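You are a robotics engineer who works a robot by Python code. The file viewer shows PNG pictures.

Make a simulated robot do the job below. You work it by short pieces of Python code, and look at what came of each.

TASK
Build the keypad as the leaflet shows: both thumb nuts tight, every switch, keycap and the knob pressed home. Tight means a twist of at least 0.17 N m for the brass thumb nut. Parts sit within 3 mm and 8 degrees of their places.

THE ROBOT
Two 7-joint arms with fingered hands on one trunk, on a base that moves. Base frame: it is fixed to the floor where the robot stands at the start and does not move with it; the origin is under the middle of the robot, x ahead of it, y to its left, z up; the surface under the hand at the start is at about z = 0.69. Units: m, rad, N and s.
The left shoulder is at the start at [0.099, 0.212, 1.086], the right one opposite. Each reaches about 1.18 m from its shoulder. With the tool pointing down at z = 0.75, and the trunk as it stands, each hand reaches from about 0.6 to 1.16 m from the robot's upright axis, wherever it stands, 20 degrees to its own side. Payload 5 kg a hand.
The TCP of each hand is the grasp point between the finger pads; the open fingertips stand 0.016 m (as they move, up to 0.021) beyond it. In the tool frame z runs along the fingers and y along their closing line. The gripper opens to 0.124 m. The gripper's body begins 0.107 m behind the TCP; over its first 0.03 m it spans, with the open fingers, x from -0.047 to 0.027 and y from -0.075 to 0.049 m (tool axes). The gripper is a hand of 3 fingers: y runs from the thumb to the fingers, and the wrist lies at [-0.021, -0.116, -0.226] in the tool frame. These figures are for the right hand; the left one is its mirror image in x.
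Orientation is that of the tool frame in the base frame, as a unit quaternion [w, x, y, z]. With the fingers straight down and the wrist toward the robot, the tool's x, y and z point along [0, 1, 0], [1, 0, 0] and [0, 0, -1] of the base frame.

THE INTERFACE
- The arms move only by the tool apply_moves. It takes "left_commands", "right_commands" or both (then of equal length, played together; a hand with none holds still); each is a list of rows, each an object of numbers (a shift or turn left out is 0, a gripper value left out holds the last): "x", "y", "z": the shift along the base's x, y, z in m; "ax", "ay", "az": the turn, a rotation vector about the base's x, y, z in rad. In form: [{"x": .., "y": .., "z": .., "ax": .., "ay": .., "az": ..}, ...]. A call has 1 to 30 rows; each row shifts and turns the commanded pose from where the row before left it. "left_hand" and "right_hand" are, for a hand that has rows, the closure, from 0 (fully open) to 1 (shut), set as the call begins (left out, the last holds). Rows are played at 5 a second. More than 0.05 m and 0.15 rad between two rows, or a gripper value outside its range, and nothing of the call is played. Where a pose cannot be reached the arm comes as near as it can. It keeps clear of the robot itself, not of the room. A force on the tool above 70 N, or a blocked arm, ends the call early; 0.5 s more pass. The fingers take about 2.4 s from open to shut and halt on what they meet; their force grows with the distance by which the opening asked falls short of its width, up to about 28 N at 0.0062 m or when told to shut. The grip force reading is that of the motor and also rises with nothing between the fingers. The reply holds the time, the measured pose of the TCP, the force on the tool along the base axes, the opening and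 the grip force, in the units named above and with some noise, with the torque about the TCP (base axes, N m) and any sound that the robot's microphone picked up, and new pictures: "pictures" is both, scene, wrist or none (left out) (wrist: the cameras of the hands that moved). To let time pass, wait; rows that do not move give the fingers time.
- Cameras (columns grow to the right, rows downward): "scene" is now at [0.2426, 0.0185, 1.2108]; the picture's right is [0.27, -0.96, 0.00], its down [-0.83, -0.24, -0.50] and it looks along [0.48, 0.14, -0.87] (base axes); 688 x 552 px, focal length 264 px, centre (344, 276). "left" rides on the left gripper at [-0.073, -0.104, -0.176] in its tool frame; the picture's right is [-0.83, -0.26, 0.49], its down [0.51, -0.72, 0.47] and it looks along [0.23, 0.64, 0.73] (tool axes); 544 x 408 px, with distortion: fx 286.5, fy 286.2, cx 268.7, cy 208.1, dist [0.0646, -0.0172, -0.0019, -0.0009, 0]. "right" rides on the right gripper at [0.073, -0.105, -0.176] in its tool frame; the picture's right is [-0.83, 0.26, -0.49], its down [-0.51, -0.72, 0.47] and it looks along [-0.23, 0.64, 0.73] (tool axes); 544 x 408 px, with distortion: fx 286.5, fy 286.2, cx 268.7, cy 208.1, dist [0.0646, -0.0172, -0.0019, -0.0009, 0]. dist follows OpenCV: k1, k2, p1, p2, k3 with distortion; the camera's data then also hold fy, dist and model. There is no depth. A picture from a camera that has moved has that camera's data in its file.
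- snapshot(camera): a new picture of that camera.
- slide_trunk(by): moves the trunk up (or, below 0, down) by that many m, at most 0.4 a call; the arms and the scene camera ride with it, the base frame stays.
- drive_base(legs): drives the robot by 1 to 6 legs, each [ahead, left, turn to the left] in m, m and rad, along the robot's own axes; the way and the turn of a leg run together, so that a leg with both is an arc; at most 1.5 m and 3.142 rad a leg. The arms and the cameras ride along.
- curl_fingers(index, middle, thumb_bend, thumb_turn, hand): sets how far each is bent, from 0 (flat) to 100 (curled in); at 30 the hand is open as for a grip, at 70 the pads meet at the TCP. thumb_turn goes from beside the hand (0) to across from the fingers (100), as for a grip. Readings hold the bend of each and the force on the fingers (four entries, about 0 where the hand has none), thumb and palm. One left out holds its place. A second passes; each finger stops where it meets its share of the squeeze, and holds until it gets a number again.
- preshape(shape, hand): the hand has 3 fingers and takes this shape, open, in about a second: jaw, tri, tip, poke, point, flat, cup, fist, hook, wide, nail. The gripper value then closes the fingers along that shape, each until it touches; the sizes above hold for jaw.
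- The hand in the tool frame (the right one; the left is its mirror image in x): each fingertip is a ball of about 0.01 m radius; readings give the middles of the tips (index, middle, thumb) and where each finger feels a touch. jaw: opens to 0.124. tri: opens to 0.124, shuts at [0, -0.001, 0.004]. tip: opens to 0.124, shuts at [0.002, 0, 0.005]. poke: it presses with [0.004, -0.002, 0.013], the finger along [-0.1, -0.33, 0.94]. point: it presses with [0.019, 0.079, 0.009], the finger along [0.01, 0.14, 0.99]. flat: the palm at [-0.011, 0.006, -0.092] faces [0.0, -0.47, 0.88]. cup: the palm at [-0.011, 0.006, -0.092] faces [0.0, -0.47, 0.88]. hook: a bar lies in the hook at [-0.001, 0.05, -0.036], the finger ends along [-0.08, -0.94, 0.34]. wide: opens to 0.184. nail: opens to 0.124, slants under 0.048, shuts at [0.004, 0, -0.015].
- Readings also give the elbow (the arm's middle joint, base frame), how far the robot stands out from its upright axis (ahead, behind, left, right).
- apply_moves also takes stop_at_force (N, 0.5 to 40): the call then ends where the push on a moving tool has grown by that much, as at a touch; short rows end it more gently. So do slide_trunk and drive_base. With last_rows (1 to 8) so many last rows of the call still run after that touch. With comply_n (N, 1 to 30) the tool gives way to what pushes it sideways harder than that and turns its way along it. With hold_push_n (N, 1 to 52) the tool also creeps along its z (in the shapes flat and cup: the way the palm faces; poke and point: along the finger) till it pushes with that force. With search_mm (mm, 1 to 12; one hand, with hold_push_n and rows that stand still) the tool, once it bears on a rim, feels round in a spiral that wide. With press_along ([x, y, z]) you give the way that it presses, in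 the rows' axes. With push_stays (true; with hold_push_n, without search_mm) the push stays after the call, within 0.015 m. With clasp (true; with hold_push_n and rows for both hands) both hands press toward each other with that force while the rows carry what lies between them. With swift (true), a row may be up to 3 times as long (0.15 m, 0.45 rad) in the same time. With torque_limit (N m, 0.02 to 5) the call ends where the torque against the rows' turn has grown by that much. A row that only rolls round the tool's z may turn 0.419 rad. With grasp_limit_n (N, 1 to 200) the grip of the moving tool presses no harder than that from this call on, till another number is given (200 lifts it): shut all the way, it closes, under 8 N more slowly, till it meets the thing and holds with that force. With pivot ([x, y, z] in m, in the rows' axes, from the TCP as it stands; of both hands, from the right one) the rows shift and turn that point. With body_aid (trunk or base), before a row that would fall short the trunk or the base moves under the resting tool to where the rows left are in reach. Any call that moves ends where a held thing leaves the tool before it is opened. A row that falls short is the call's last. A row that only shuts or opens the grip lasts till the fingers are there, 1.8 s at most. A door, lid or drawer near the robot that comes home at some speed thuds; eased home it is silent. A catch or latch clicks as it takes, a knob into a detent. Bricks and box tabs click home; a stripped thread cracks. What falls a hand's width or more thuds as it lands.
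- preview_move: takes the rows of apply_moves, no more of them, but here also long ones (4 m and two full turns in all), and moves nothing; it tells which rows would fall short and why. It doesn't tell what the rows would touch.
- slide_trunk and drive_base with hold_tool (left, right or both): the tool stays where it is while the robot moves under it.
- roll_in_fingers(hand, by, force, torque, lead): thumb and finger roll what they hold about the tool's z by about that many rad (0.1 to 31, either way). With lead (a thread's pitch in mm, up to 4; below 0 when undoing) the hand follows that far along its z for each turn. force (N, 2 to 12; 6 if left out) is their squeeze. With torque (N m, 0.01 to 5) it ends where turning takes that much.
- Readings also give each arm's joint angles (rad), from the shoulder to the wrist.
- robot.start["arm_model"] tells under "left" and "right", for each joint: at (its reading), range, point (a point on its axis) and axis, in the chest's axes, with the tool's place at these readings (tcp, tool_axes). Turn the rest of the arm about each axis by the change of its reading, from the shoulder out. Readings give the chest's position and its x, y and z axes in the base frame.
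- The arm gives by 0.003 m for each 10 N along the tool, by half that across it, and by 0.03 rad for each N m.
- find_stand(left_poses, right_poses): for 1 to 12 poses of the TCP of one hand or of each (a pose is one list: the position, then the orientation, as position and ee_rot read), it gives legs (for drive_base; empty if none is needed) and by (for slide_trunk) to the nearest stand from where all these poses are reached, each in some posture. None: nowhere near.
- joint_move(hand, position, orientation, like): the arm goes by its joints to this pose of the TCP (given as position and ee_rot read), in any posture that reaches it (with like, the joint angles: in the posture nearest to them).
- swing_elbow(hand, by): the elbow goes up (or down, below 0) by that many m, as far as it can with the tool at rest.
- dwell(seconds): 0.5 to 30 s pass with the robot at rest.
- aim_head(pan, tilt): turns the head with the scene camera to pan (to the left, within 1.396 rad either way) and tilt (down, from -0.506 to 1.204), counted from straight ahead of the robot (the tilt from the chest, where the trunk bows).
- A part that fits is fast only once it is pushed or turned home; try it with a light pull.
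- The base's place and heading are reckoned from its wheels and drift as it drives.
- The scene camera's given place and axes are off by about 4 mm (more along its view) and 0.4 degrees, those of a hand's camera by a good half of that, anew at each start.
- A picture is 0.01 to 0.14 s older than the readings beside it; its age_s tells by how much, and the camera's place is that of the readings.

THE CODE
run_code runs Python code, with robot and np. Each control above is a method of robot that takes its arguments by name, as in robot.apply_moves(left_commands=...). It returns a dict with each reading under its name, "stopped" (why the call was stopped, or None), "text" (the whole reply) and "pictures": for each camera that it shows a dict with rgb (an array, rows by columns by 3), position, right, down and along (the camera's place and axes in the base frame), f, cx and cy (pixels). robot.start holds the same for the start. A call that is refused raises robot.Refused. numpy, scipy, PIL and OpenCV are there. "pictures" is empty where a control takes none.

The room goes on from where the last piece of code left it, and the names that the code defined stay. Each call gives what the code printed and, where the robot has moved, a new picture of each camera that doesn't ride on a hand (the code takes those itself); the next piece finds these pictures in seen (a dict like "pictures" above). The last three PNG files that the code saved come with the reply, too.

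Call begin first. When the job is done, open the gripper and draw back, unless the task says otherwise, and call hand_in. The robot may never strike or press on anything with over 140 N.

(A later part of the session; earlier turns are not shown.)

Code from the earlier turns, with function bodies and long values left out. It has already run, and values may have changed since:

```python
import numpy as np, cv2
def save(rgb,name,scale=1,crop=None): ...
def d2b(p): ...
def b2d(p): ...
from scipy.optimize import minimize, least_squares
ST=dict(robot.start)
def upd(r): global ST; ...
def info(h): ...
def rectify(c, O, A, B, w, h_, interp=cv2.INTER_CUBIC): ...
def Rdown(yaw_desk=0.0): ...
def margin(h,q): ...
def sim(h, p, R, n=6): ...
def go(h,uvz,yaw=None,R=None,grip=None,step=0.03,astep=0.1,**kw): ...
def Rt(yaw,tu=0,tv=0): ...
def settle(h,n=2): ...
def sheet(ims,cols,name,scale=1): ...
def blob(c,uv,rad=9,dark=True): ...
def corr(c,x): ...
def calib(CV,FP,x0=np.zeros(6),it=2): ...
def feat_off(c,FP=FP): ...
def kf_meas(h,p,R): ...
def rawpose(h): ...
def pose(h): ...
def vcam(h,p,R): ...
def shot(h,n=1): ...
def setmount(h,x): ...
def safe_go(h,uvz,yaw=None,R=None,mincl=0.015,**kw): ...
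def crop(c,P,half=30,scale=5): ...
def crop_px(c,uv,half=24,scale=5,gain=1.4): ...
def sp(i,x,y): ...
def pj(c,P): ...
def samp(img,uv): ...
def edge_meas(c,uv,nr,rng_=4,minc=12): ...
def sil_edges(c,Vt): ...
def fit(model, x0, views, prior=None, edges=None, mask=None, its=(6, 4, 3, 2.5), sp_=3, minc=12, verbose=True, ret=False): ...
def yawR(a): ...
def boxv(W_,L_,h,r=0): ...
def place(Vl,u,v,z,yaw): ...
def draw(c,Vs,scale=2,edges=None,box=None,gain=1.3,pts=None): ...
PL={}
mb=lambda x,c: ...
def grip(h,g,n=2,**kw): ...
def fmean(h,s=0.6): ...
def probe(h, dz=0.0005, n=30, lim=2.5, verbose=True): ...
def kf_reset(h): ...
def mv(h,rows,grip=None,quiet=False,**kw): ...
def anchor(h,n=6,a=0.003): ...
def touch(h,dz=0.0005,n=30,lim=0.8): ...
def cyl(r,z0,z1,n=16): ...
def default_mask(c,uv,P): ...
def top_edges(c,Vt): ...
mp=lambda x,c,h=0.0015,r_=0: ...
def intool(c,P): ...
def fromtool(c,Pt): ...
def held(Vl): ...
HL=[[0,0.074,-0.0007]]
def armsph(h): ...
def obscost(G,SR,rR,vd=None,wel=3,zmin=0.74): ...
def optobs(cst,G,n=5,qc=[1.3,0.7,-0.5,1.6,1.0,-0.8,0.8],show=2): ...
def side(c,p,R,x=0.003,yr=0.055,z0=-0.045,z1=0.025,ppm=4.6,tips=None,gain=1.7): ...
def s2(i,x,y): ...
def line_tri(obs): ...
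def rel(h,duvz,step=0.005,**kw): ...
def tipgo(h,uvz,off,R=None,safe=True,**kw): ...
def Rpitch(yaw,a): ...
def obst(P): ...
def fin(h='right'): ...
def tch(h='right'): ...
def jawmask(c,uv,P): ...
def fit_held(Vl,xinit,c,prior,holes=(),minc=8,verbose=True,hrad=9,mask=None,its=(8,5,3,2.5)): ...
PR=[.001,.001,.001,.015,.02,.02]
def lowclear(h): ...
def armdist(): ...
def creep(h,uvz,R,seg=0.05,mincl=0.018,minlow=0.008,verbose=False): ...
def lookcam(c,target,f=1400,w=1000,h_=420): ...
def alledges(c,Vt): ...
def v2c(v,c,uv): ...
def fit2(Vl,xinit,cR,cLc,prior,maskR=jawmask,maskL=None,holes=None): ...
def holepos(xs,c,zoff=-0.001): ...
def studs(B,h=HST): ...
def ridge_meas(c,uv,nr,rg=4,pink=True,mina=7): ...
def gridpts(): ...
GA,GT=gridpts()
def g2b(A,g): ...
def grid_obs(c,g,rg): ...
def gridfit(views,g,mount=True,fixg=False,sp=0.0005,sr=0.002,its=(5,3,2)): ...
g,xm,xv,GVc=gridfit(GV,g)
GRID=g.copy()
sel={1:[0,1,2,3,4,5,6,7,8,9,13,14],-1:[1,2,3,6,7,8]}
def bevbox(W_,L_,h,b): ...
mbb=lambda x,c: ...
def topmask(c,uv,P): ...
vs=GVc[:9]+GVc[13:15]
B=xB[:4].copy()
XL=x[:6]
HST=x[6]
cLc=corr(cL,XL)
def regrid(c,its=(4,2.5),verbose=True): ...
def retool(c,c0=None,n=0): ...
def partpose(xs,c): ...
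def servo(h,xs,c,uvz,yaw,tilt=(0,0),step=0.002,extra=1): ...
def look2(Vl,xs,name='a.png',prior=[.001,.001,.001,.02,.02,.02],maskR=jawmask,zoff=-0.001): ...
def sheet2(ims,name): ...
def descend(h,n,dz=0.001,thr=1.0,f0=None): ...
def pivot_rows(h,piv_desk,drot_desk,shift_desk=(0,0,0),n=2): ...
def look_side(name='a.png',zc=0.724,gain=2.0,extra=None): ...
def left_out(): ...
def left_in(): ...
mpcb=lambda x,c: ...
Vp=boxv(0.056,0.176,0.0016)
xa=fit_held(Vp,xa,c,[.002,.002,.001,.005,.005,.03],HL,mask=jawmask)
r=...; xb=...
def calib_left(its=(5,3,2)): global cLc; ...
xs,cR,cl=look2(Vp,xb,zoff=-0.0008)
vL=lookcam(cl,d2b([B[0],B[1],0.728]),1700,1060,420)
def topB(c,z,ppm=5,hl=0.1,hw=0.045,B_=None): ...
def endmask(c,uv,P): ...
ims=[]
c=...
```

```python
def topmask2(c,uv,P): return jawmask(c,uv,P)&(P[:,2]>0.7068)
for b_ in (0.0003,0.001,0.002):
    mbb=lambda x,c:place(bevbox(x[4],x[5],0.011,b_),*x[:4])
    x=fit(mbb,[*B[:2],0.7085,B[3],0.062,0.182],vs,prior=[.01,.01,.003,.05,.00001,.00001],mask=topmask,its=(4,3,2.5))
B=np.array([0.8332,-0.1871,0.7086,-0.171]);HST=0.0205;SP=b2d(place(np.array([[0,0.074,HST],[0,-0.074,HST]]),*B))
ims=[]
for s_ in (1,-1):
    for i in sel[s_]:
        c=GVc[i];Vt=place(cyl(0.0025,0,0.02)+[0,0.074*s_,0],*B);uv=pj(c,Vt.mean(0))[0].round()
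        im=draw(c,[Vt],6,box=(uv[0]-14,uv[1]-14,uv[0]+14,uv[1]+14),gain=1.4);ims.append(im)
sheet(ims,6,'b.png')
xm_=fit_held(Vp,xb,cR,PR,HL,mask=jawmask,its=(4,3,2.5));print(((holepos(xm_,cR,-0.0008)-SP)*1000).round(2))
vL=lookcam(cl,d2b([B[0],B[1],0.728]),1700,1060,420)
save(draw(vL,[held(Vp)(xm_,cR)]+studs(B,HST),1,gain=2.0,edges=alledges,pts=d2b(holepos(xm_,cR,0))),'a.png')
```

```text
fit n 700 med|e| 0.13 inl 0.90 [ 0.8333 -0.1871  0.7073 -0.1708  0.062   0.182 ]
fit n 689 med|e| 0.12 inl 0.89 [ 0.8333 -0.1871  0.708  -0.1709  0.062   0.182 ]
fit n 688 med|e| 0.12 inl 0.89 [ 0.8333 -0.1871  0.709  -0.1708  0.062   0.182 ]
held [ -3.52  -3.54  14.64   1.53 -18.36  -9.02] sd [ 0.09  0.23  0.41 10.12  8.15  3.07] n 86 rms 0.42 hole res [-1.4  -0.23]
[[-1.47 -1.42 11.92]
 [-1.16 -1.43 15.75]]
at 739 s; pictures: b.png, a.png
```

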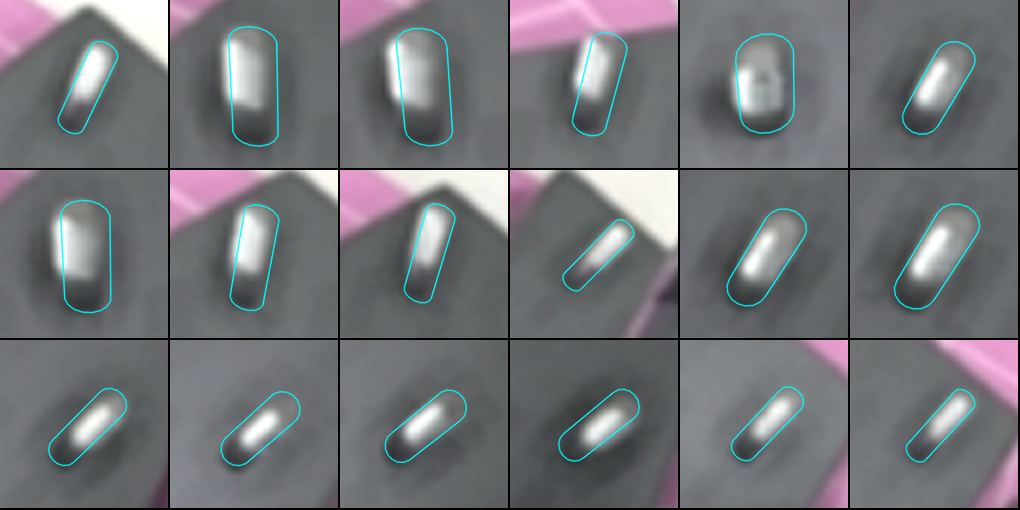

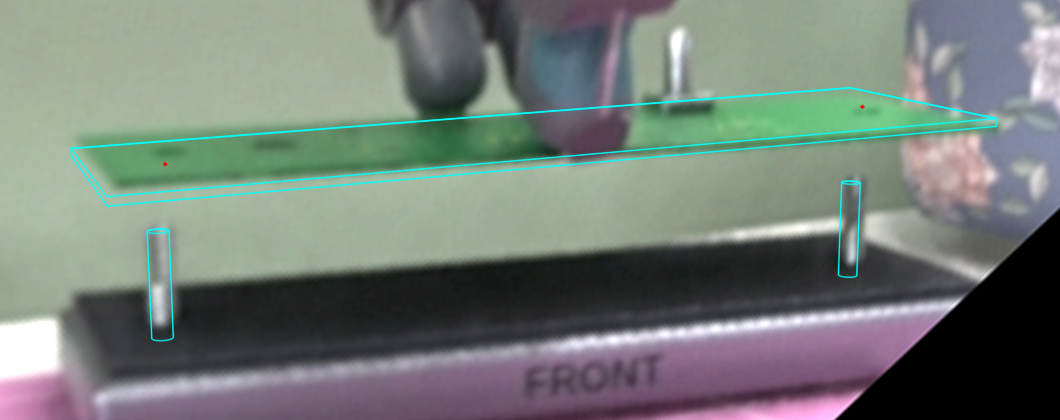

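```python
def refine_left(cl,meas_uv,v):
    # pin the left view on the studs: meas_uv = tops of both studs in the straightened view v
    m=v2c(v,cl,meas_uv);o=least_squares(lambda x:np.r_[(pj(corr(cl,x),d2b(SP))-m).ravel()/0.1,x[:3]/0.002,x[3:]/0.001],np.zeros(6),x_scale=0.001)
    print('pin',(o.x*1000).round(2),o.fun[:4].round(1));return corr(cl,o.x)
def fit3(Vl,xinit,cR,cl,prior,holesL=None,maskR=jawmask,zh=-0.0004,hrad=9):
    def mask(c,uv,P):
        Pt=intool(cR,P)
        if c['hand']=='right': return maskR(c,uv,P)&(Pt[:,0]-xinit[0]<0.0865)
        return (np.abs(Pt[:,0]+0.003)>0.03)&(uv[:,0]>295)&(np.abs(Pt[:,0]-xinit[0])<0.08)
    mh=lambda x,c:held(Vl)(x,cR);x,data,e=fit(mh,xinit,[cR,cl],prior=prior,mask=mask,its=(4,3,2.5),minc=8,sp_=2,ret=True,verbose=False)
    hR=held(np.array([[0,0.074,zh]]));hLm=held(np.array([[0,0.074,0],[0,-0.074,0]]))
    bR=blob(cR,pj(cR,hR(x,cR))[0],hrad)
    def f(x):
        E=[((pj(c,mh(x,c)[A]*(1-T)+mh(x,c)[B_]*T)-m)*nr).sum(1)/0.5 for c,A,B_,T,nr,m in data]
        if bR is not None: E.append((pj(cR,hR(x,cR))[0]-bR)/0.08)
        if holesL is not None: E.append((pj(cl,hLm(x,cR))-holesL).ravel()/0.25)
        return np.r_[np.concatenate(E),(x-xinit)/np.array(prior)]
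    o=least_squares(f,x,loss='soft_l1',x_scale=0.001);n=sum(len(d[1]) for d in data)
    print('fit3',(o.x*1000).round(2),'edges med',np.median(np.abs(o.fun[:n])).round(2)*0.5,'holes',o.fun[n:-6].round(1));return o.x
vL0=lookcam(cl,d2b([B[0],B[1],0.728]),1700,1060,420)
cLc=refine_left(cl,[(162,227),(854,180)],vL0)
hl=v2c(vL0,cl,[(170,152),(866,111)])
for k in ('position','right','down','along'): cl[k]=cLc[k]
xs=fit3(Vp,xb,cR,cl,[.001,.001,.001,.02,.02,.02],hl);print(((holepos(xs,cR,-0.0008)-SP)*1000).round(2))
servo('right',xs,cR,[B[0],B[1],B[2]+HST+0.0016+0.003],B[3],(-0.004,0),extra=2);fin()
def look2(Vl,xs,name='a.png',prior=[.0007,.0007,.0007,.01,.01,.02],maskR=jawmask,zoff=-0.001,hrad=9,zh=-0.0004):
    cR=regrid(shot('right',2));cl=shot('left',3)
    for k in ('position','right','down','along'): cl[k]=cLc[k]
    xs=fit3(Vl,xs,cR,cl,prior,None,maskR,hrad=hrad,zh=zh);hp=d2b(holepos(xs,cR,0))
    print('  hole - stud top (mm)',((holepos(xs,cR,zoff)-SP)*1000).round(2).tolist())
    vL=lookcam(cl,d2b([B[0],B[1],0.724]),1700,1060,330);a=draw(vL,[],1,gain=2.0,pts=hp)
    zs=[draw(lookcam(cl,d2b(s_-[0,0,0.005]),4500,350,300),[],1,gain=2.0,pts=hp[i:i+1]) for i,s_ in enumerate(SP)]
    for im in zs: cv2.line(im,(175,0),(175,20),(255,255,0),1);cv2.line(im,(175,280),(175,299),(255,255,0),1)
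    uv=pj(cR,hp[0])[0].round();z=draw(cR,[place(cyl(0.0025,0,HST)+[0,0.074,0],*B)],10,box=tuple(np.r_[uv-15,uv+15]),gain=1.6)
    sheet2([a,np.hstack([np.pad(i,((0,300-i.shape[0]),(0,2),(0,0))) for i in zs+[z]])],name);return xs,cR,cl
xs,cR,cl=look2(Vp,xs,zoff=-0.0008)
```

```text
pin [-1.26 -0.02 -0.83  0.    0.77 -0.09] [ 0.2  0.2 -0.1 -0.1]
fit3 [ -4.41  -3.61  14.59  10.54   3.33 -17.8 ] edges med 0.115 holes [-0.3  0.8  1.7 -2.6  0.9 -1.5]
[[-2.34 -2.14 13.59]
 [-0.75 -2.4  14.2 ]]
  servo [  1.45   2.24 -10.06] [ -1.4  -9.  -10.9]
  gap 0.034 ff [2.8, 2.4, 0.0, 0.0, 5.2, 0.0] tips [[8.2, 23.9, 5.2], [-0.5, -28.2, 3.9]] z 0.7479 F [-0.4, 0.2, 0.3] grip 5.5 t 740.7
  regrid n 135 tool shift [ 0.32 -0.17  0.51] rot [-4.8  1.4  5.1]
fit3 [ -4.58  -3.69  14.49  14.03   2.46 -17.11] edges med 0.12 holes [-0.6 11.9]
  hole - stud top (mm) [[-0.25, 0.22, 3.18], [-0.03, 0.19, 3.97]]
at 741 s; pictures: scene, a.png
```

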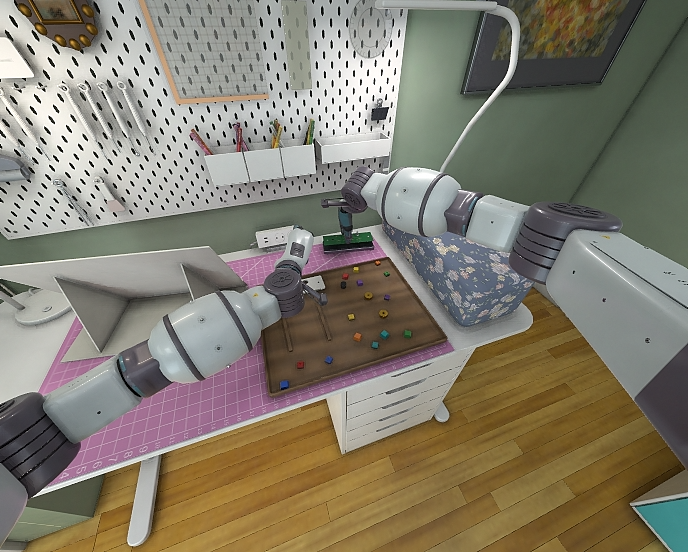

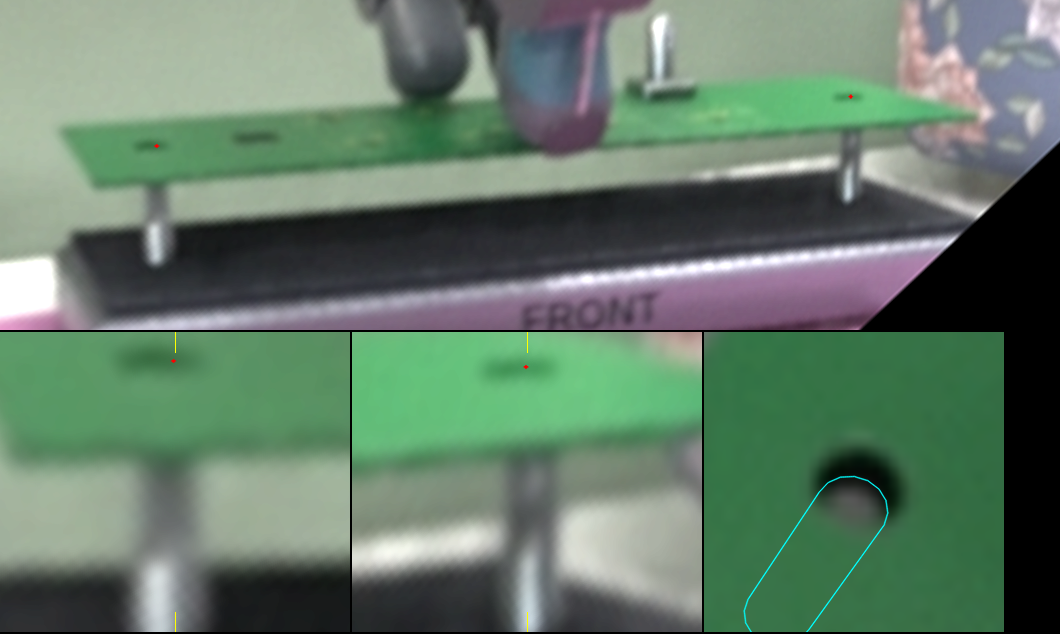

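```python
mv('right',pivot_rows('right',SP[0],[0,0,-0.002],[0,-0.0006,-0.001])+[dict(x=0)]);
descend('right',5,thr=0.6);fin();cR,cl=look_side()
```

```text
[([2.8, 2.5, 5.3], 0.0), ([2.8, 2.5, 5.3], -0.9), ([2.7, 2.3, 5.5], -0.2), ([2.8, 2.1, 5.4], -0.9), ([2.9, 2.2, 5.4], -1.2)]
  gap 0.034 ff [2.9, 2.2, 0.0, 0.0, 5.4, 0.1] tips [[8.2, 23.9, 5.2], [-0.5, -28.2, 3.9]] z 0.7431 F [0.2, 0.4, -1.2] grip 5.9 t 744.0
at 744 s; pictures: scene, a.png
```

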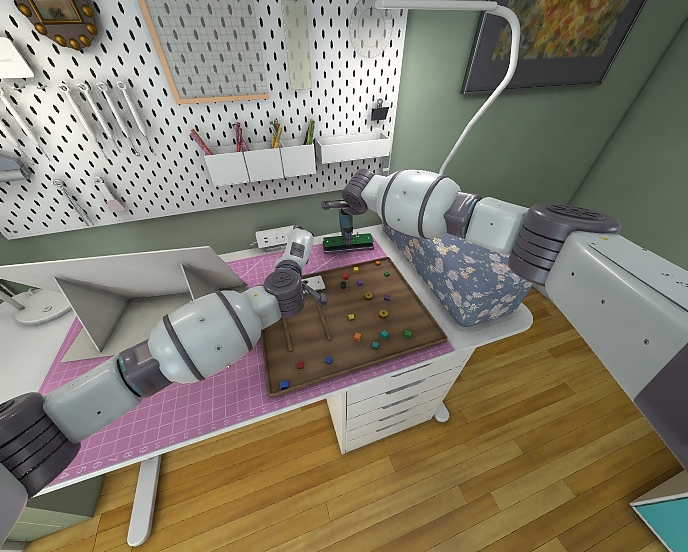

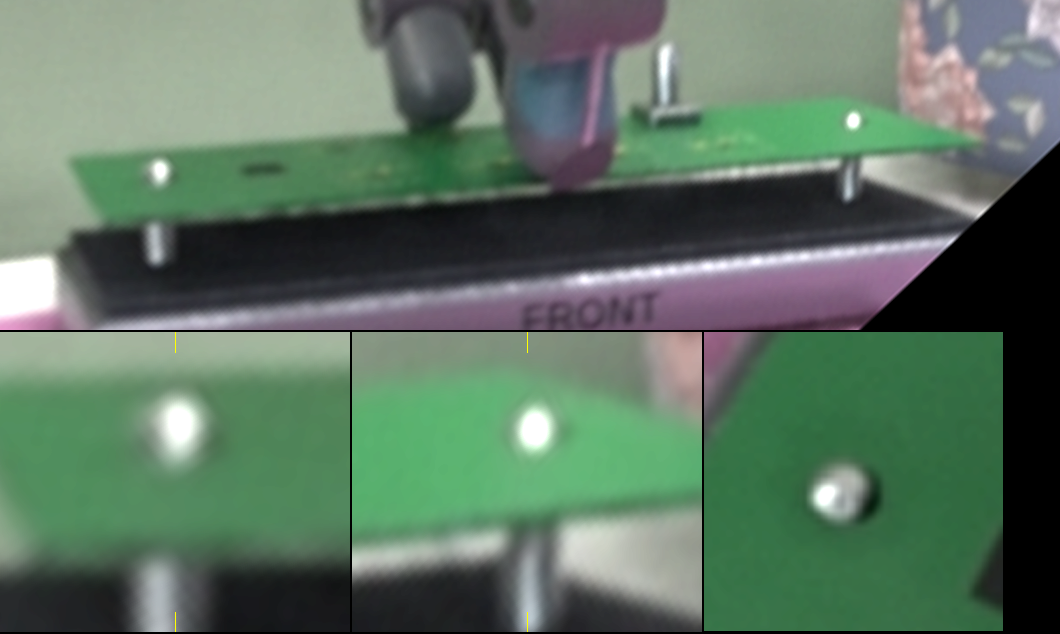

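```python
descend('right',18,thr=1.5);fin();tch()
mv('right',[dict(z=0.0008),dict(z=0)]);grip('right',0.6,5);fin();mv('right',[dict(z=0.005)]*2+[dict(z=0.012)]*2);settle('right')
cR,cl=look_side()
```

```text
change at step 15
[([3.0, 2.3, 5.3], -0.4), ([2.9, 2.2, 5.4], -0.9), ([2.9, 2.2, 5.3], -0.3), ([2.9, 2.2, 5.5], 0.4), ([2.9, 2.2, 5.3], 0.0), ([2.9, 2.2, 5.3], -0.1), ([2.9, 2.2, 5.4], -0.8), ([2.9, 2.2, 5.4], 0.3), ([3.0, 2.2, 5.3], -1.2), ([2.8, 2.1, 5.4], -0.3), ([2.9, 2.1, 5.2], -1.1), ([2.9, 2.3, 5.3], -0.7), ([2.9, 2.2, 5.3], -0.9), ([3.1, 2.1, 5.4], 0.0), ([3.3, 2.3, 5.6], 1.3), ([3.6, 2.4, 5.8], 3.0)]
  gap 0.034 ff [3.6, 2.4, 0.1, 0.1, 5.8, 0.0] tips [[8.2, 23.9, 5.2], [-0.5, -28.2, 3.9]] z 0.7274 F [1.1, 0.3, 3.0] grip 6.0 t 752.2
   ['right_touch: [[0.0139, 0.0253, 0.0158], [-0.0222, 0.0259, 0.0154], [-0.0084, -0.0305, 0.0143]]']
  gap 0.0499 ff [0.0, 0.0, 0.0, 0.0, 0.0, 0.0] tips [[8.9, 35.0, 5.6], [-0.5, -36.3, 3.5]] z 0.7281 F [0.2, -0.4, -0.4] grip 0.1 t 754.5
at 756 s; pictures: scene, a.png
```

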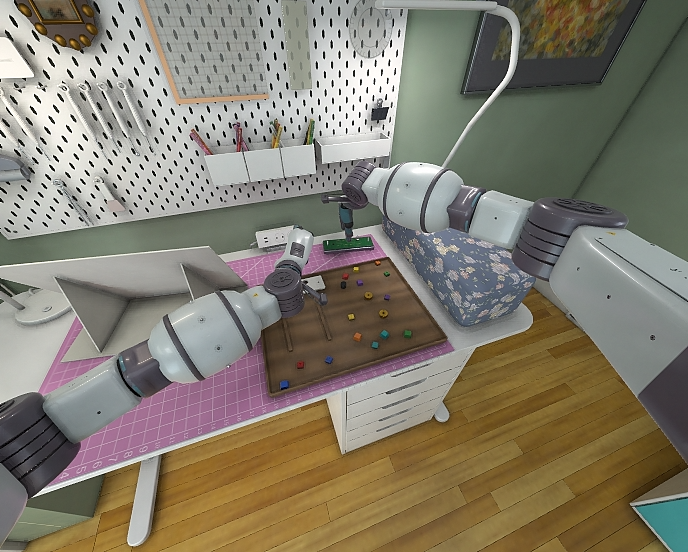

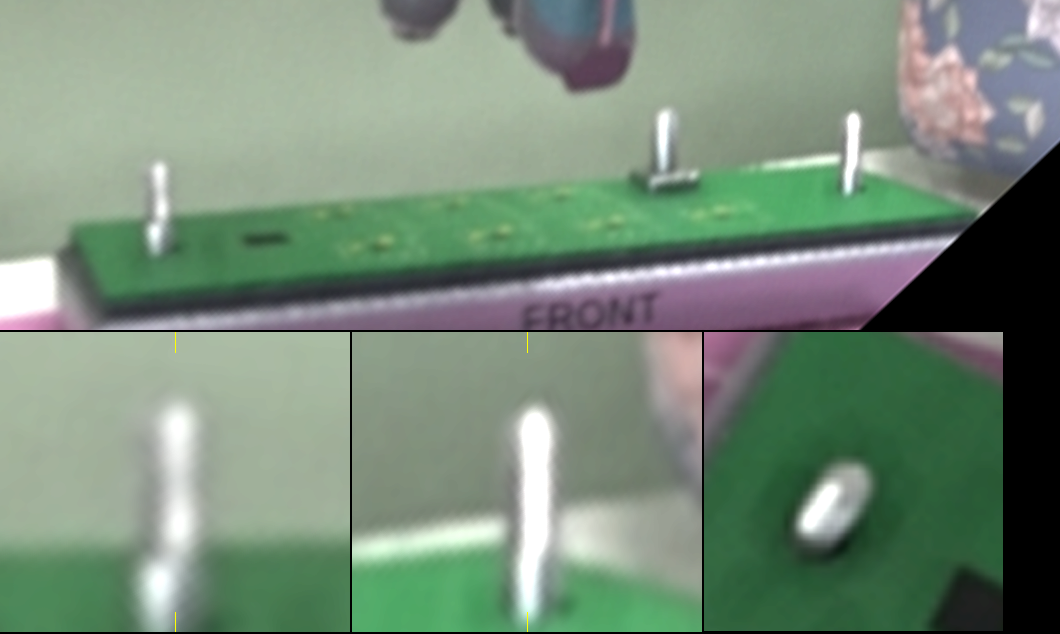

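```python
left_out()
safe_go('right',[0.76,-0.14,0.77],-0.1,mincl=0.005);safe_go('right',[0.69,-0.04,0.76],0.0,grip=0.85);settle('right');c0=regrid(shot('right',3))
mw=lambda x,c:place(boxv(0.056,0.176,0.005,0.003),*x[:4])
x=fit(mw,PL['white'][:4],[c0],prior=[.005,.005,.003,.03])
JP=np.array([-0.005,0,0])
tipgo('right',[x[0],x[1],0.748],JP,Rdown(x[3]));anchor('right',4);settle('right');c=shot('right',2);W1=fit(mw,x,[c,c0],prior=[.005,.005,.003,.03])
tipgo('right',[W1[0],W1[1],0.730],JP,Rdown(W1[3]),safe=False,step=0.006);o=touch('right',0.0005,20,0.7);fin();tch();ztouch=pose('right')[0][2]
mv('right',[dict(z=0.004)]);c=shot('right',2);x=fit(mw,W1,[c],prior=[.005,.005,.0005,.03])
save(draw(c,[mw(x,c)],3,box=(80,130,400,408),gain=1.0),'a.png');save(topB(c0,W1[2],5,0.1,0.04,W1),'b.png')
```

```text
3 [0.62 0.   0.88] (np.float64(0.116), 'stand', 'hand') (0.09, 'upper') 0.089 [0.3163 0.4993 0.8796]
2 [0.52 0.08 1.  ] (np.float64(0.087), 'stand', 'tip') (0.16, 'upper') 0.214 [0.3391 0.5363 0.9485]
3 [0.47 0.33 1.07] (np.float64(0.119), 'stand', 'fing') (0.302, 'upper') 0.444 [0.1709 0.7328 1.0521]
  regrid n 293 tool shift [-0.75  0.5   0.58] rot [5.8 3.9 2. ]
fit n 165 med|e| 0.08 inl 1.00 [0.6711 0.0377 0.7125 0.007 ]
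fit n 238 med|e| 0.13 inl 1.00 [0.6712 0.0379 0.7122 0.0078]
[(0.7278, 0.2), (0.7273, 0.2), (0.7267, 0.2), (0.7262, 0.2), (0.7257, 1.6)] [0.  0.  0.  0.  1.6 0. ]
  gap 0.0194 ff [0.0, 0.0, 0.0, 0.0, 1.6, 0.0] tips [[7.9, 19.0, 5.3], [0.2, -20.3, 2.9]] z 0.7262 F [-0.4, 0.7, 1.0] grip 0.0 t 776.6
   ['right_touch: [-, -, [0.005, -0.0247, 0.0166]]']
fit n 68 med|e| 0.04 inl 1.00 [0.6709 0.0375 0.7129 0.004 ]
at 777 s; pictures: scene, a.png, b.png
```

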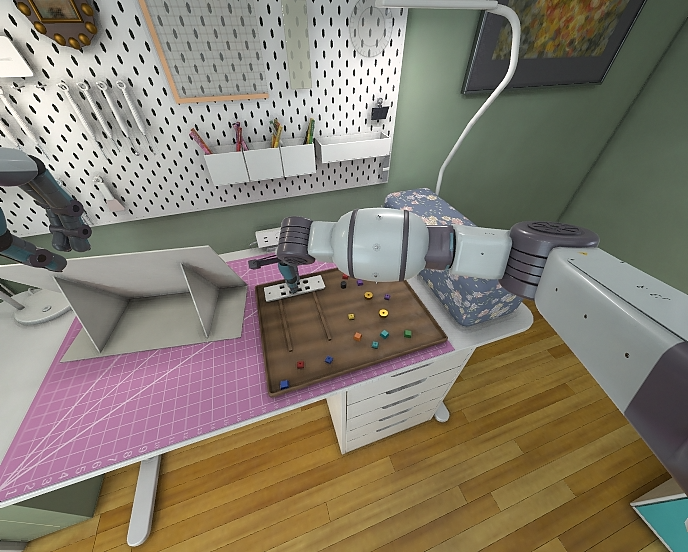

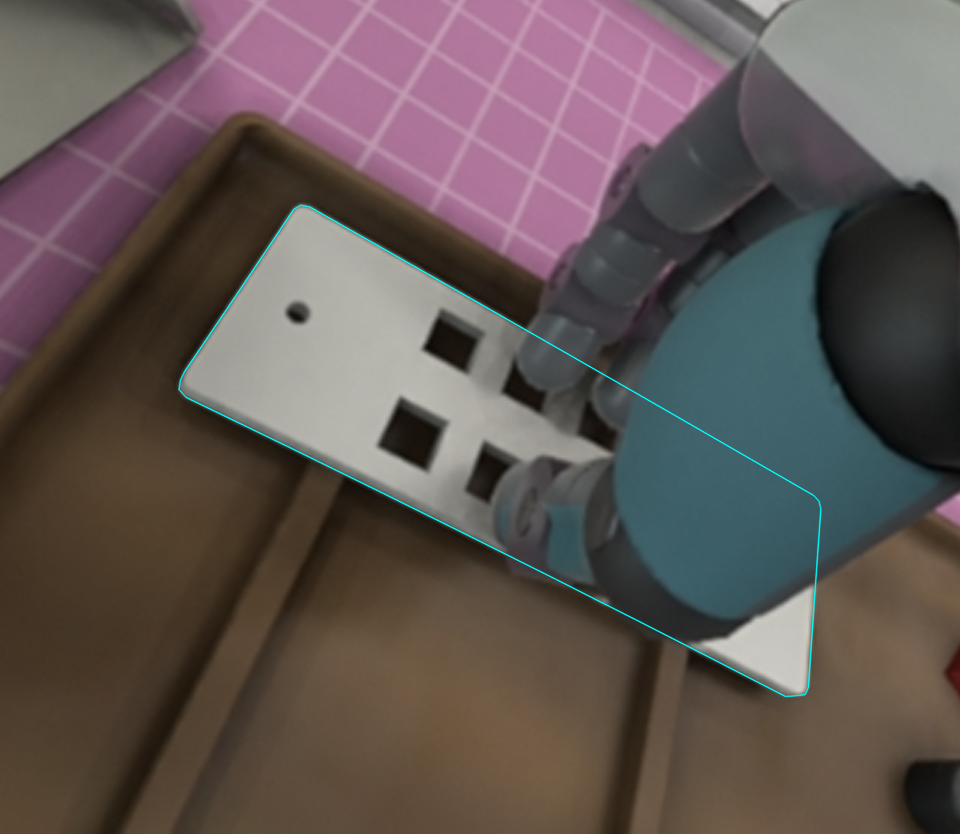

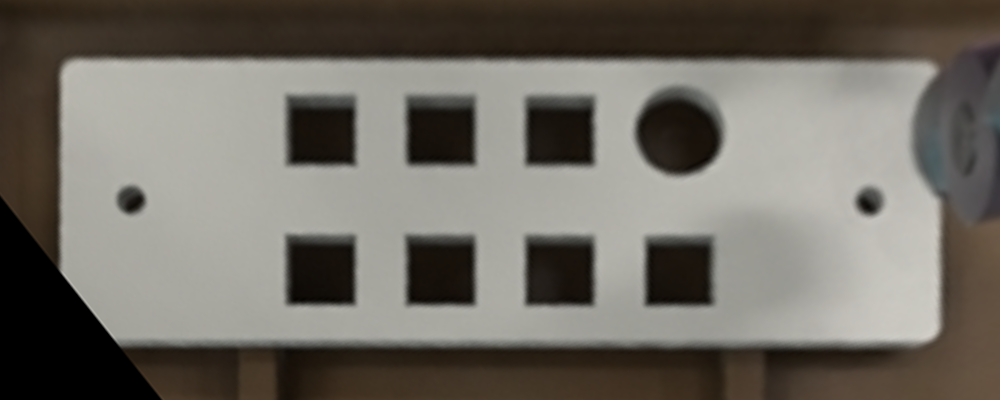

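```python
mw2=lambda x,c:place(boxv(x[4],x[5],x[6],0.003),*x[:4])
xw=fit(mw2,[*x[:2],0.7092,x[3],0.056,0.176,0.005],[c0,c],prior=[.005,.005,.00001,.03,.002,.002,.003],mask=jawmask)
W1=xw[:4].copy();Vw=boxv(xw[4],xw[5],xw[6],0.003)
grip('right',0.62,5);JP=np.array([-0.005,-0.0025,0])
tipgo('right',[W1[0],W1[1],0.729],JP,Rdown(W1[3]),safe=False,step=0.003);tipgo('right',[W1[0],W1[1],0.7230],JP,Rdown(W1[3]),safe=False,step=0.002);settle('right');fin()
mv('right',[dict(z=0)]*10,grip=1.0,grasp_limit_n=8);fin();tch();print(ST['right_fingertips'])
xa=np.array([-0.005,-0.003,0.0142,0,0,0])
c=shot('right',2);xa=fit_held(Vw,xa,c,[.002,.002,.001,.005,.005,.03],mask=jawmask)
r=mv('right',[dict(z=0.001)]*5+[dict(z=0)]);fin();tch()
c=shot('right',2);xb=fit_held(Vw,xa,c,PR,mask=jawmask,its=(4,3,2.5))
if not r['stopped']:
    upd(robot.dwell(seconds=10));c=shot('right',2);xb=fit_held(Vw,xa,c,PR,mask=jawmask,its=(4,3,2.5))
    for i in range(2):
        rel('right',[-0.02,0,0],0.007);rel('right',[0.02,0.01,0],0.007);r=rel('right',[0,-0.01,0],0.007)
    settle('right');fin();tch();c=shot('right',2);xb=fit_held(Vw,xa,c,PR,mask=jawmask,its=(4,3,2.5))
save(draw(c,[held(Vw)(xb,c)],3,box=(80,130,400,408),gain=1.0),'a.png')
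```

```text
fit n 246 med|e| 0.11 inl 0.89 [0.6718 0.0364 0.7092 0.0068 0.0579 0.1787 0.0007]
  gap 0.0463 ff [0.1, 0.0, 0.0, 0.1, 0.0, 0.0] tips [[9.5, 33.1, 5.2], [0.1, -33.6, 3.0]] z 0.7227 F [0.1, -0.1, 0.3] grip 0.0 t 781.4
  gap 0.0335 ff [4.6, 2.7, 0.0, 0.0, 7.1, 0.0] tips [[8.7, 22.4, 5.2], [-0.4, -30.1, 4.4]] z 0.7246 F [-0.2, 0.7, 2.2] grip 7.8 t 783.8
   ['right_touch: [[0.0127, 0.0235, 0.016], [-0.022, 0.023, 0.0149], [-0.0076, -0.0325, 0.0152]]']
[[0.0087, 0.0224, 0.0052], [-0.0165, 0.0266, 0.0054], [-0.0004, -0.0301, 0.0044]]
held [ -5.01  -6.    14.93 -16.16   2.84 -14.02] sd [0.07 0.17 0.29 7.51 5.04 2.05] n 89 rms 0.26 hole res []
  gap 0.0335 ff [4.3, 2.7, 0.0, 0.0, 6.9, 0.0] tips [[8.7, 22.4, 5.2], [-0.4, -30.1, 4.4]] z 0.7263 F [-0.4, -0.2, -0.1] grip 8.1 t 785.1
   ['right_touch: [[0.0128, 0.023, 0.0166], [-0.0224, 0.0227, 0.0151], [-0.0083, -0.0319, 0.0146]]']
held [ -5.13  -5.7   15.35 -28.38   0.99 -17.89] sd [ 0.08  0.22  0.38 10.23  7.23  2.7 ] n 89 rms 0.25 hole res []
held [ -5.13  -5.7   15.35 -28.69   0.93 -17.87] sd [ 0.08  0.22  0.38 10.26  7.26  2.71] n 89 rms 0.25 hole res []
  gap 0.0335 ff [4.0, 2.8, 0.0, 0.0, 6.9, 0.1] tips [[8.7, 22.4, 5.2], [-0.4, -30.1, 4.4]] z 0.7276 F [0.3, 0.2, -0.6] grip 8.4 t 801.6
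   ['right_touch: [[0.0145, 0.0225, 0.0161], [-0.0217, 0.0232, 0.0155], [-0.0077, -0.0329, 0.0152]]']
held [ -5.13  -5.69  15.37 -27.95   1.3  -20.31] sd [ 0.08  0.22  0.38 10.21  7.18  2.67] n 89 rms 0.25 hole res []
at 802 s; pictures: scene, a.png
```

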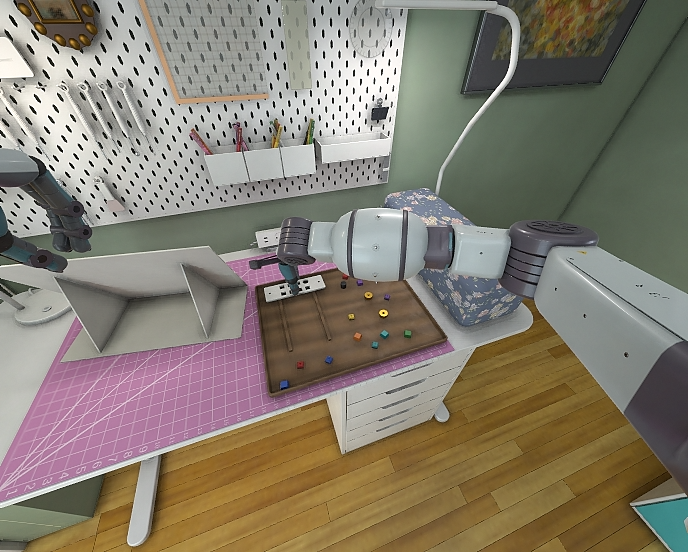

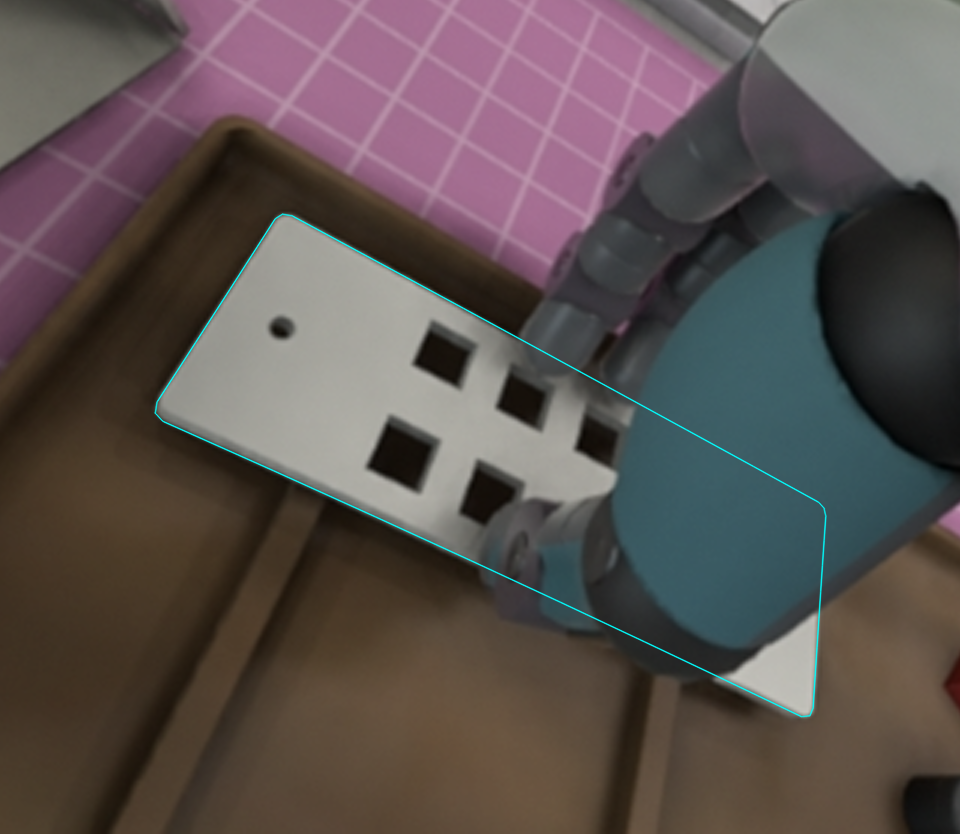

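```python
KEYS={'red':(0.014,0.036),'yellow':(0.014,0.012),'teal':(0.014,-0.012),'purple':(-0.014,0.036),'orange':(-0.014,0.012),'green':(-0.014,-0.012),'blue':(-0.014,-0.036)}
def white_model(keys=KEYS,e=0.00015):
    Vl=[];E=[]
    def seg(a,b,nrm): Vl.extend([(*a,0),(*b,0)]);E.append((len(Vl)-2,len(Vl)-1,np.array([*nrm,0.])))
    w,l=0.028+e,0.088+e
    seg((w,-0.083),(w,0.083),(1,0));seg((-w,-0.083),(-w,0.083),(-1,0));seg((-0.023,l),(0.023,l),(0,1));seg((-0.023,-l),(0.023,-l),(0,-1))
    s_=0.007-e
    for k in keys:
        a,b=KEYS[k]
        seg((a-s_,b-s_),(a-s_,b+s_),(1,0));seg((a+s_,b-s_),(a+s_,b+s_),(-1,0));seg((a-s_,b+s_),(a+s_,b+s_),(0,-1));seg((a-s_,b-s_),(a+s_,b-s_),(0,1))
    Vl=np.array(Vl)
    def edges(c,Vt):
        ax=np.linalg.lstsq(np.c_[Vl[:,:2],np.ones(len(Vl))],Vt,rcond=None)[0]
        return [(a,b) for a,b,n in E if (n[:2]@ax[:2])@(c['position']-(Vt[a]+Vt[b])/2)<0.01]
    return Vl,edges
VW,EW=white_model()
mW=lambda x,c:place(VW,*x[:4])
print(fit(mW,W1,[c0],prior=[.005,.005,.005,.03],edges=EW,mask=jawmask,its=(4,3,2)))
xb=fit(held(VW),xb,[c],prior=[.002,.002,.002,.03,.03,.03],edges=EW,mask=jawmask,its=(4,3,2));print(xb*1000)
save(draw(c,[held(VW)(xb,c)],3,box=(80,130,400,408),gain=1.0,edges=EW,pts=held(np.array([[0,0.074,0]]))(xb,c)),'b.png')
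rel('right',[0,0,0.025],0.005);safe_go('right',[0.78,0.02,0.756],-0.12,step=0.008,astep=0.02);fin()
safe_go('right',[B[0]+0.005,B[1]+0.004,0.760],B[3]-0.016,step=0.008,mincl=0.01);anchor('right',4,0.002);settle('right');fin()
left_in();calib_left();cl=dict(cLc);cR=regrid(shot('right',3))
xb=fit(held(VW),xb,[cR],prior=[.002,.002,.002,.03,.03,.03],edges=EW,mask=jawmask,its=(3,2));print(xb*1000)
Vw=boxv(0.056,0.176,0.0046,0.003)
vL0=lookcam(cl,d2b([B[0],B[1],0.728]),1700,1060,420)
sheet([draw(vL0,[],1,gain=2.0),draw(vL0,[held(Vw)(xb,cR)]+studs(B,HST),1,gain=2.0,edges=alledges,pts=d2b(holepos(xb,cR,0)))],1,'a.png')
print(((holepos(xb,cR,-0.0046)-SP)*1000).round(2))
```

```text
fit n 164 med|e| 0.06 inl 1.00 [0.6711 0.0377 0.7121 0.0059]
[0.6711 0.0377 0.7121 0.0059]
fit n 62 med|e| 0.04 inl 1.00 [-0.0041 -0.0065  0.013  -0.0107  0.0002 -0.0123]
[ -4.0607  -6.5411  13.0485 -10.6536   0.2048 -12.3059]
  gap 0.0334 ff [3.9, 2.7, 0.0, 0.0, 6.8, 0.0] tips [[8.7, 22.4, 5.2], [-0.4, -30.1, 4.4]] z 0.7563 F [0.6, -0.3, 0.0] grip 8.0 t 806.3
  gap 0.0334 ff [3.8, 2.9, 0.1, 0.0, 6.7, 0.0] tips [[8.7, 22.4, 5.2], [-0.4, -30.1, 4.4]] z 0.7595 F [0.7, 0.1, -1.1] grip 8.2 t 814.6
3 [0.52 0.08 1.  ] (np.float64(0.089), 'stand', 'tip') (0.156, 'upper') 0.214 [0.3379 0.5329 0.945 ]
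2 [0.62 0.   0.88] (np.float64(0.116), 'stand', 'hand') (0.089, 'upper') 0.089 [0.3134 0.4959 0.875 ]
5 [0.7615 0.0058 0.7908] (np.float64(0.027), 'stand', 'fore') (0.04, 'thumb') 0.042 [0.3244 0.464  0.868 ]
left cal n 207 [ 3.4  4.7 -0.9 -1.7  2.2 -1. ] 0.07579563378879366
  regrid n 140 tool shift [-0.35  0.02 -0.5 ] rot [-4.1  1.7  2. ]
fit n 62 med|e| 0.06 inl 1.00 [-0.0041 -0.0065  0.0135 -0.0037 -0.001  -0.0137]
[ -4.119   -6.5369  13.4904  -3.73    -1.0087 -13.6616]
[[-3.51  0.77 10.8 ]
 [-3.32  0.74 11.77]]
at 826 s; pictures: scene, b.png, a.png
```

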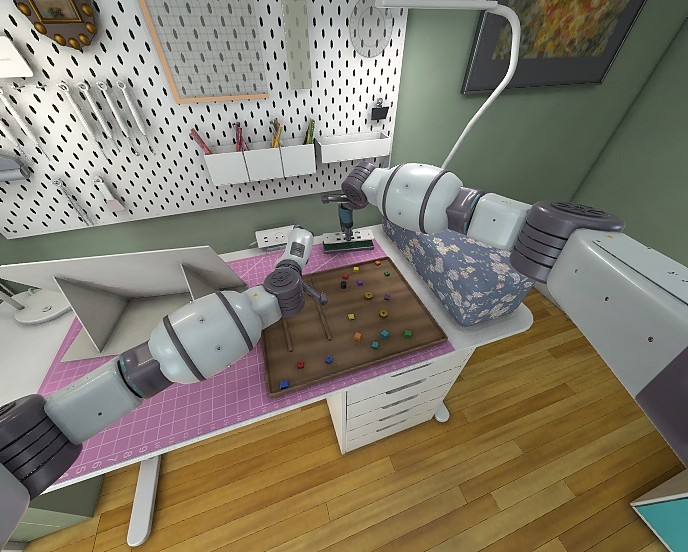

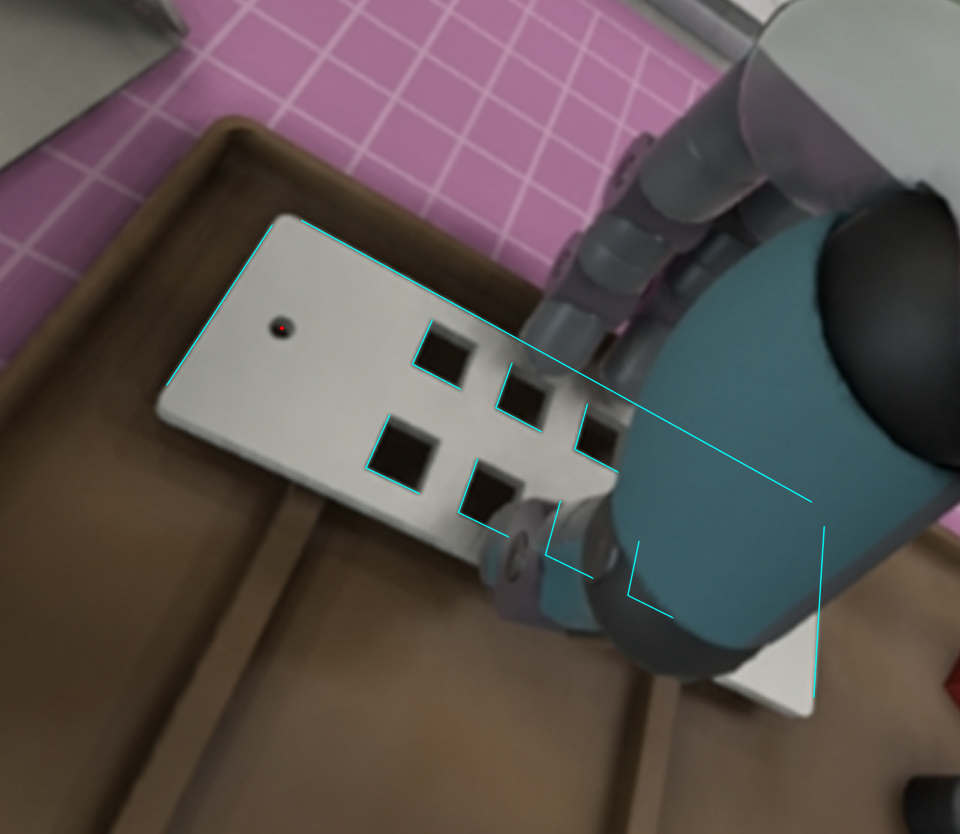

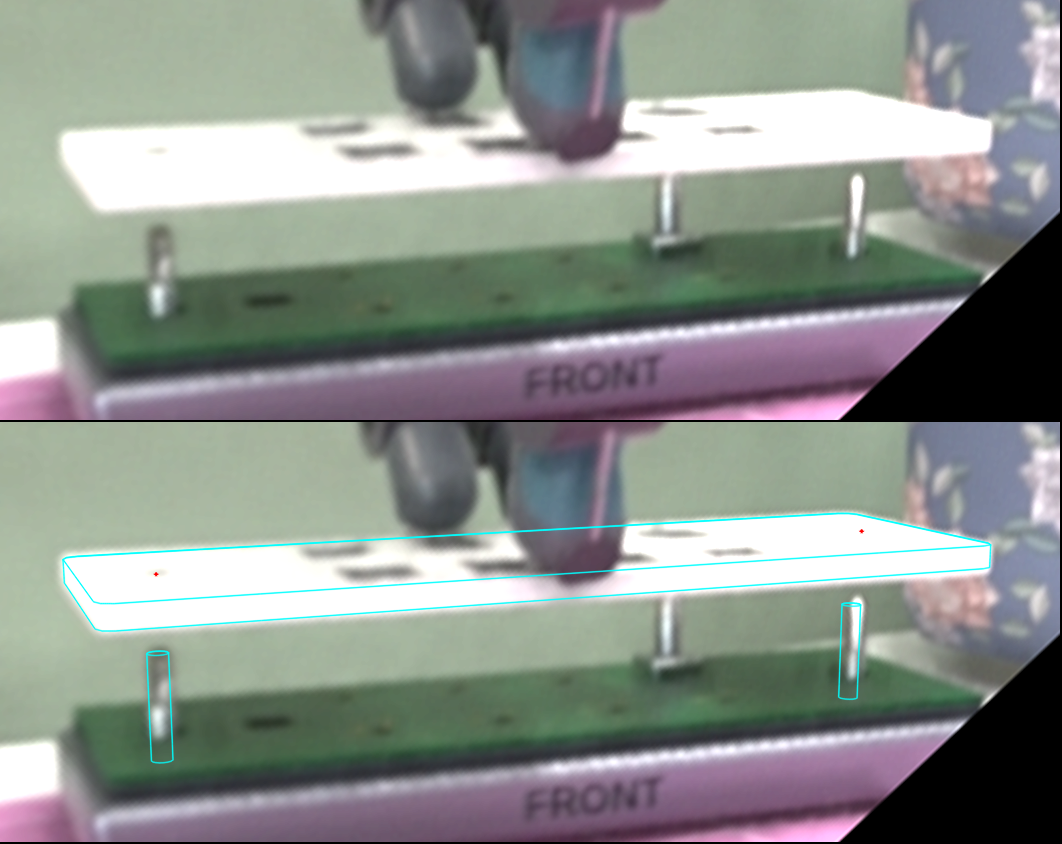

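```python
cLc=refine_left(cl,[(160,227),(857,176)],vL0)
def fitW(xinit,cR,cl,prior=[.001,.001,.001,.015,.015,.02]):
    Vall=np.vstack([VW,Vw]);n=len(VW)
    def edges(c,Vt): return EW(c,Vt[:n]) if c['hand']=='right' else [(a+n,b+n) for a,b in sil_edges(c,Vt[n:])]
    def mask(c,uv,P):
        if c['hand']=='right': return jawmask(c,uv,P)
        Pt=intool(cR,P);return (np.abs(Pt[:,0]+0.003)>0.03)&(uv[:,0]>295)
    return fit(lambda x,c:held(Vall)(x,cR),xinit,[cR,cl],prior=prior,edges=edges,mask=mask,its=(3,2.5,2),sp_=2.5)
def lookW(xs,name='a.png',rg=True):
    cR=regrid(shot('right',3));cl=shot('left',4)
    for k in ('position','right','down','along'): cl[k]=cLc[k]
    xs=fitW(xs,cR,cl);hp=d2b(holepos(xs,cR,0));print('  ',(xs*1000).round(2),'hole bottom - stud top (mm)',((holepos(xs,cR,-0.0048)-SP)*1000).round(2).tolist())
    vL=lookcam(cl,d2b([B[0],B[1],0.726]),1700,1060,330);a=draw(vL,[],1,gain=1.2,pts=hp)
    zs=[draw(lookcam(cl,d2b(s_-[0,0,0.002]),4500,350,300),[],1,gain=1.3,pts=hp[i:i+1]) for i,s_ in enumerate(SP)]
    for im in zs: cv2.line(im,(175,0),(175,20),(255,0,0),1);cv2.line(im,(175,280),(175,299),(255,0,0),1)
    uv=pj(cR,hp[0])[0].round();z=draw(cR,[place(cyl(0.0025,0,HST)+[0,0.074,0],*B)],10,box=tuple(np.r_[uv-15,uv+15]),gain=1.1)
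    sheet2([a,np.hstack([np.pad(i,((0,300-i.shape[0]),(0,2),(0,0))) for i in zs+[z]])],name);return xs,cR,cl
xs,cR,cl=lookW(xb,'b.png')
servo('right',xs,cR,[B[0],B[1]-0.0002,B[2]+HST+0.0048+0.0025],B[3],(-0.006,0),extra=2);fin()
xs,cR,cl=lookW(xs)
```

```text
pin [-0.49 -0.17  3.44  0.95  0.28  1.54] [-0.1 -0.6  0.2  0.6]
  regrid n 140 tool shift [-0.36  0.02 -0.5 ] rot [-4.1  1.5  2. ]
fit n 198 med|e| 0.08 inl 0.96 [-0.0041 -0.006   0.0149 -0.017   0.0064 -0.0153]
   [ -4.11  -6.01  14.88 -16.97   6.39 -15.27] hole bottom - stud top (mm) [[-3.05, 0.72, 9.75], [-2.62, 0.65, 9.64]]
  servo [ 3.17 -0.86 -7.32] [-3.9 17.1 -3. ]
  gap 0.0334 ff [3.8, 2.9, 0.0, 0.1, 6.8, 0.1] tips [[8.7, 22.4, 5.2], [-0.4, -30.1, 4.4]] z 0.7501 F [-0.5, 0.4, -0.3] grip 8.0 t 828.0
  regrid n 131 tool shift [-0.27  0.05 -0.77] rot [ 2.  -0.3 -2.6]
fit n 197 med|e| 0.08 inl 0.96 [-0.0041 -0.006   0.015  -0.0144  0.008  -0.0151]
   [ -4.14  -5.98  15.02 -14.38   7.97 -15.14] hole bottom - stud top (mm) [[0.58, -0.15, 2.02], [-0.17, -0.02, 1.67]]
at 828 s; pictures: scene, b.png, a.png
```

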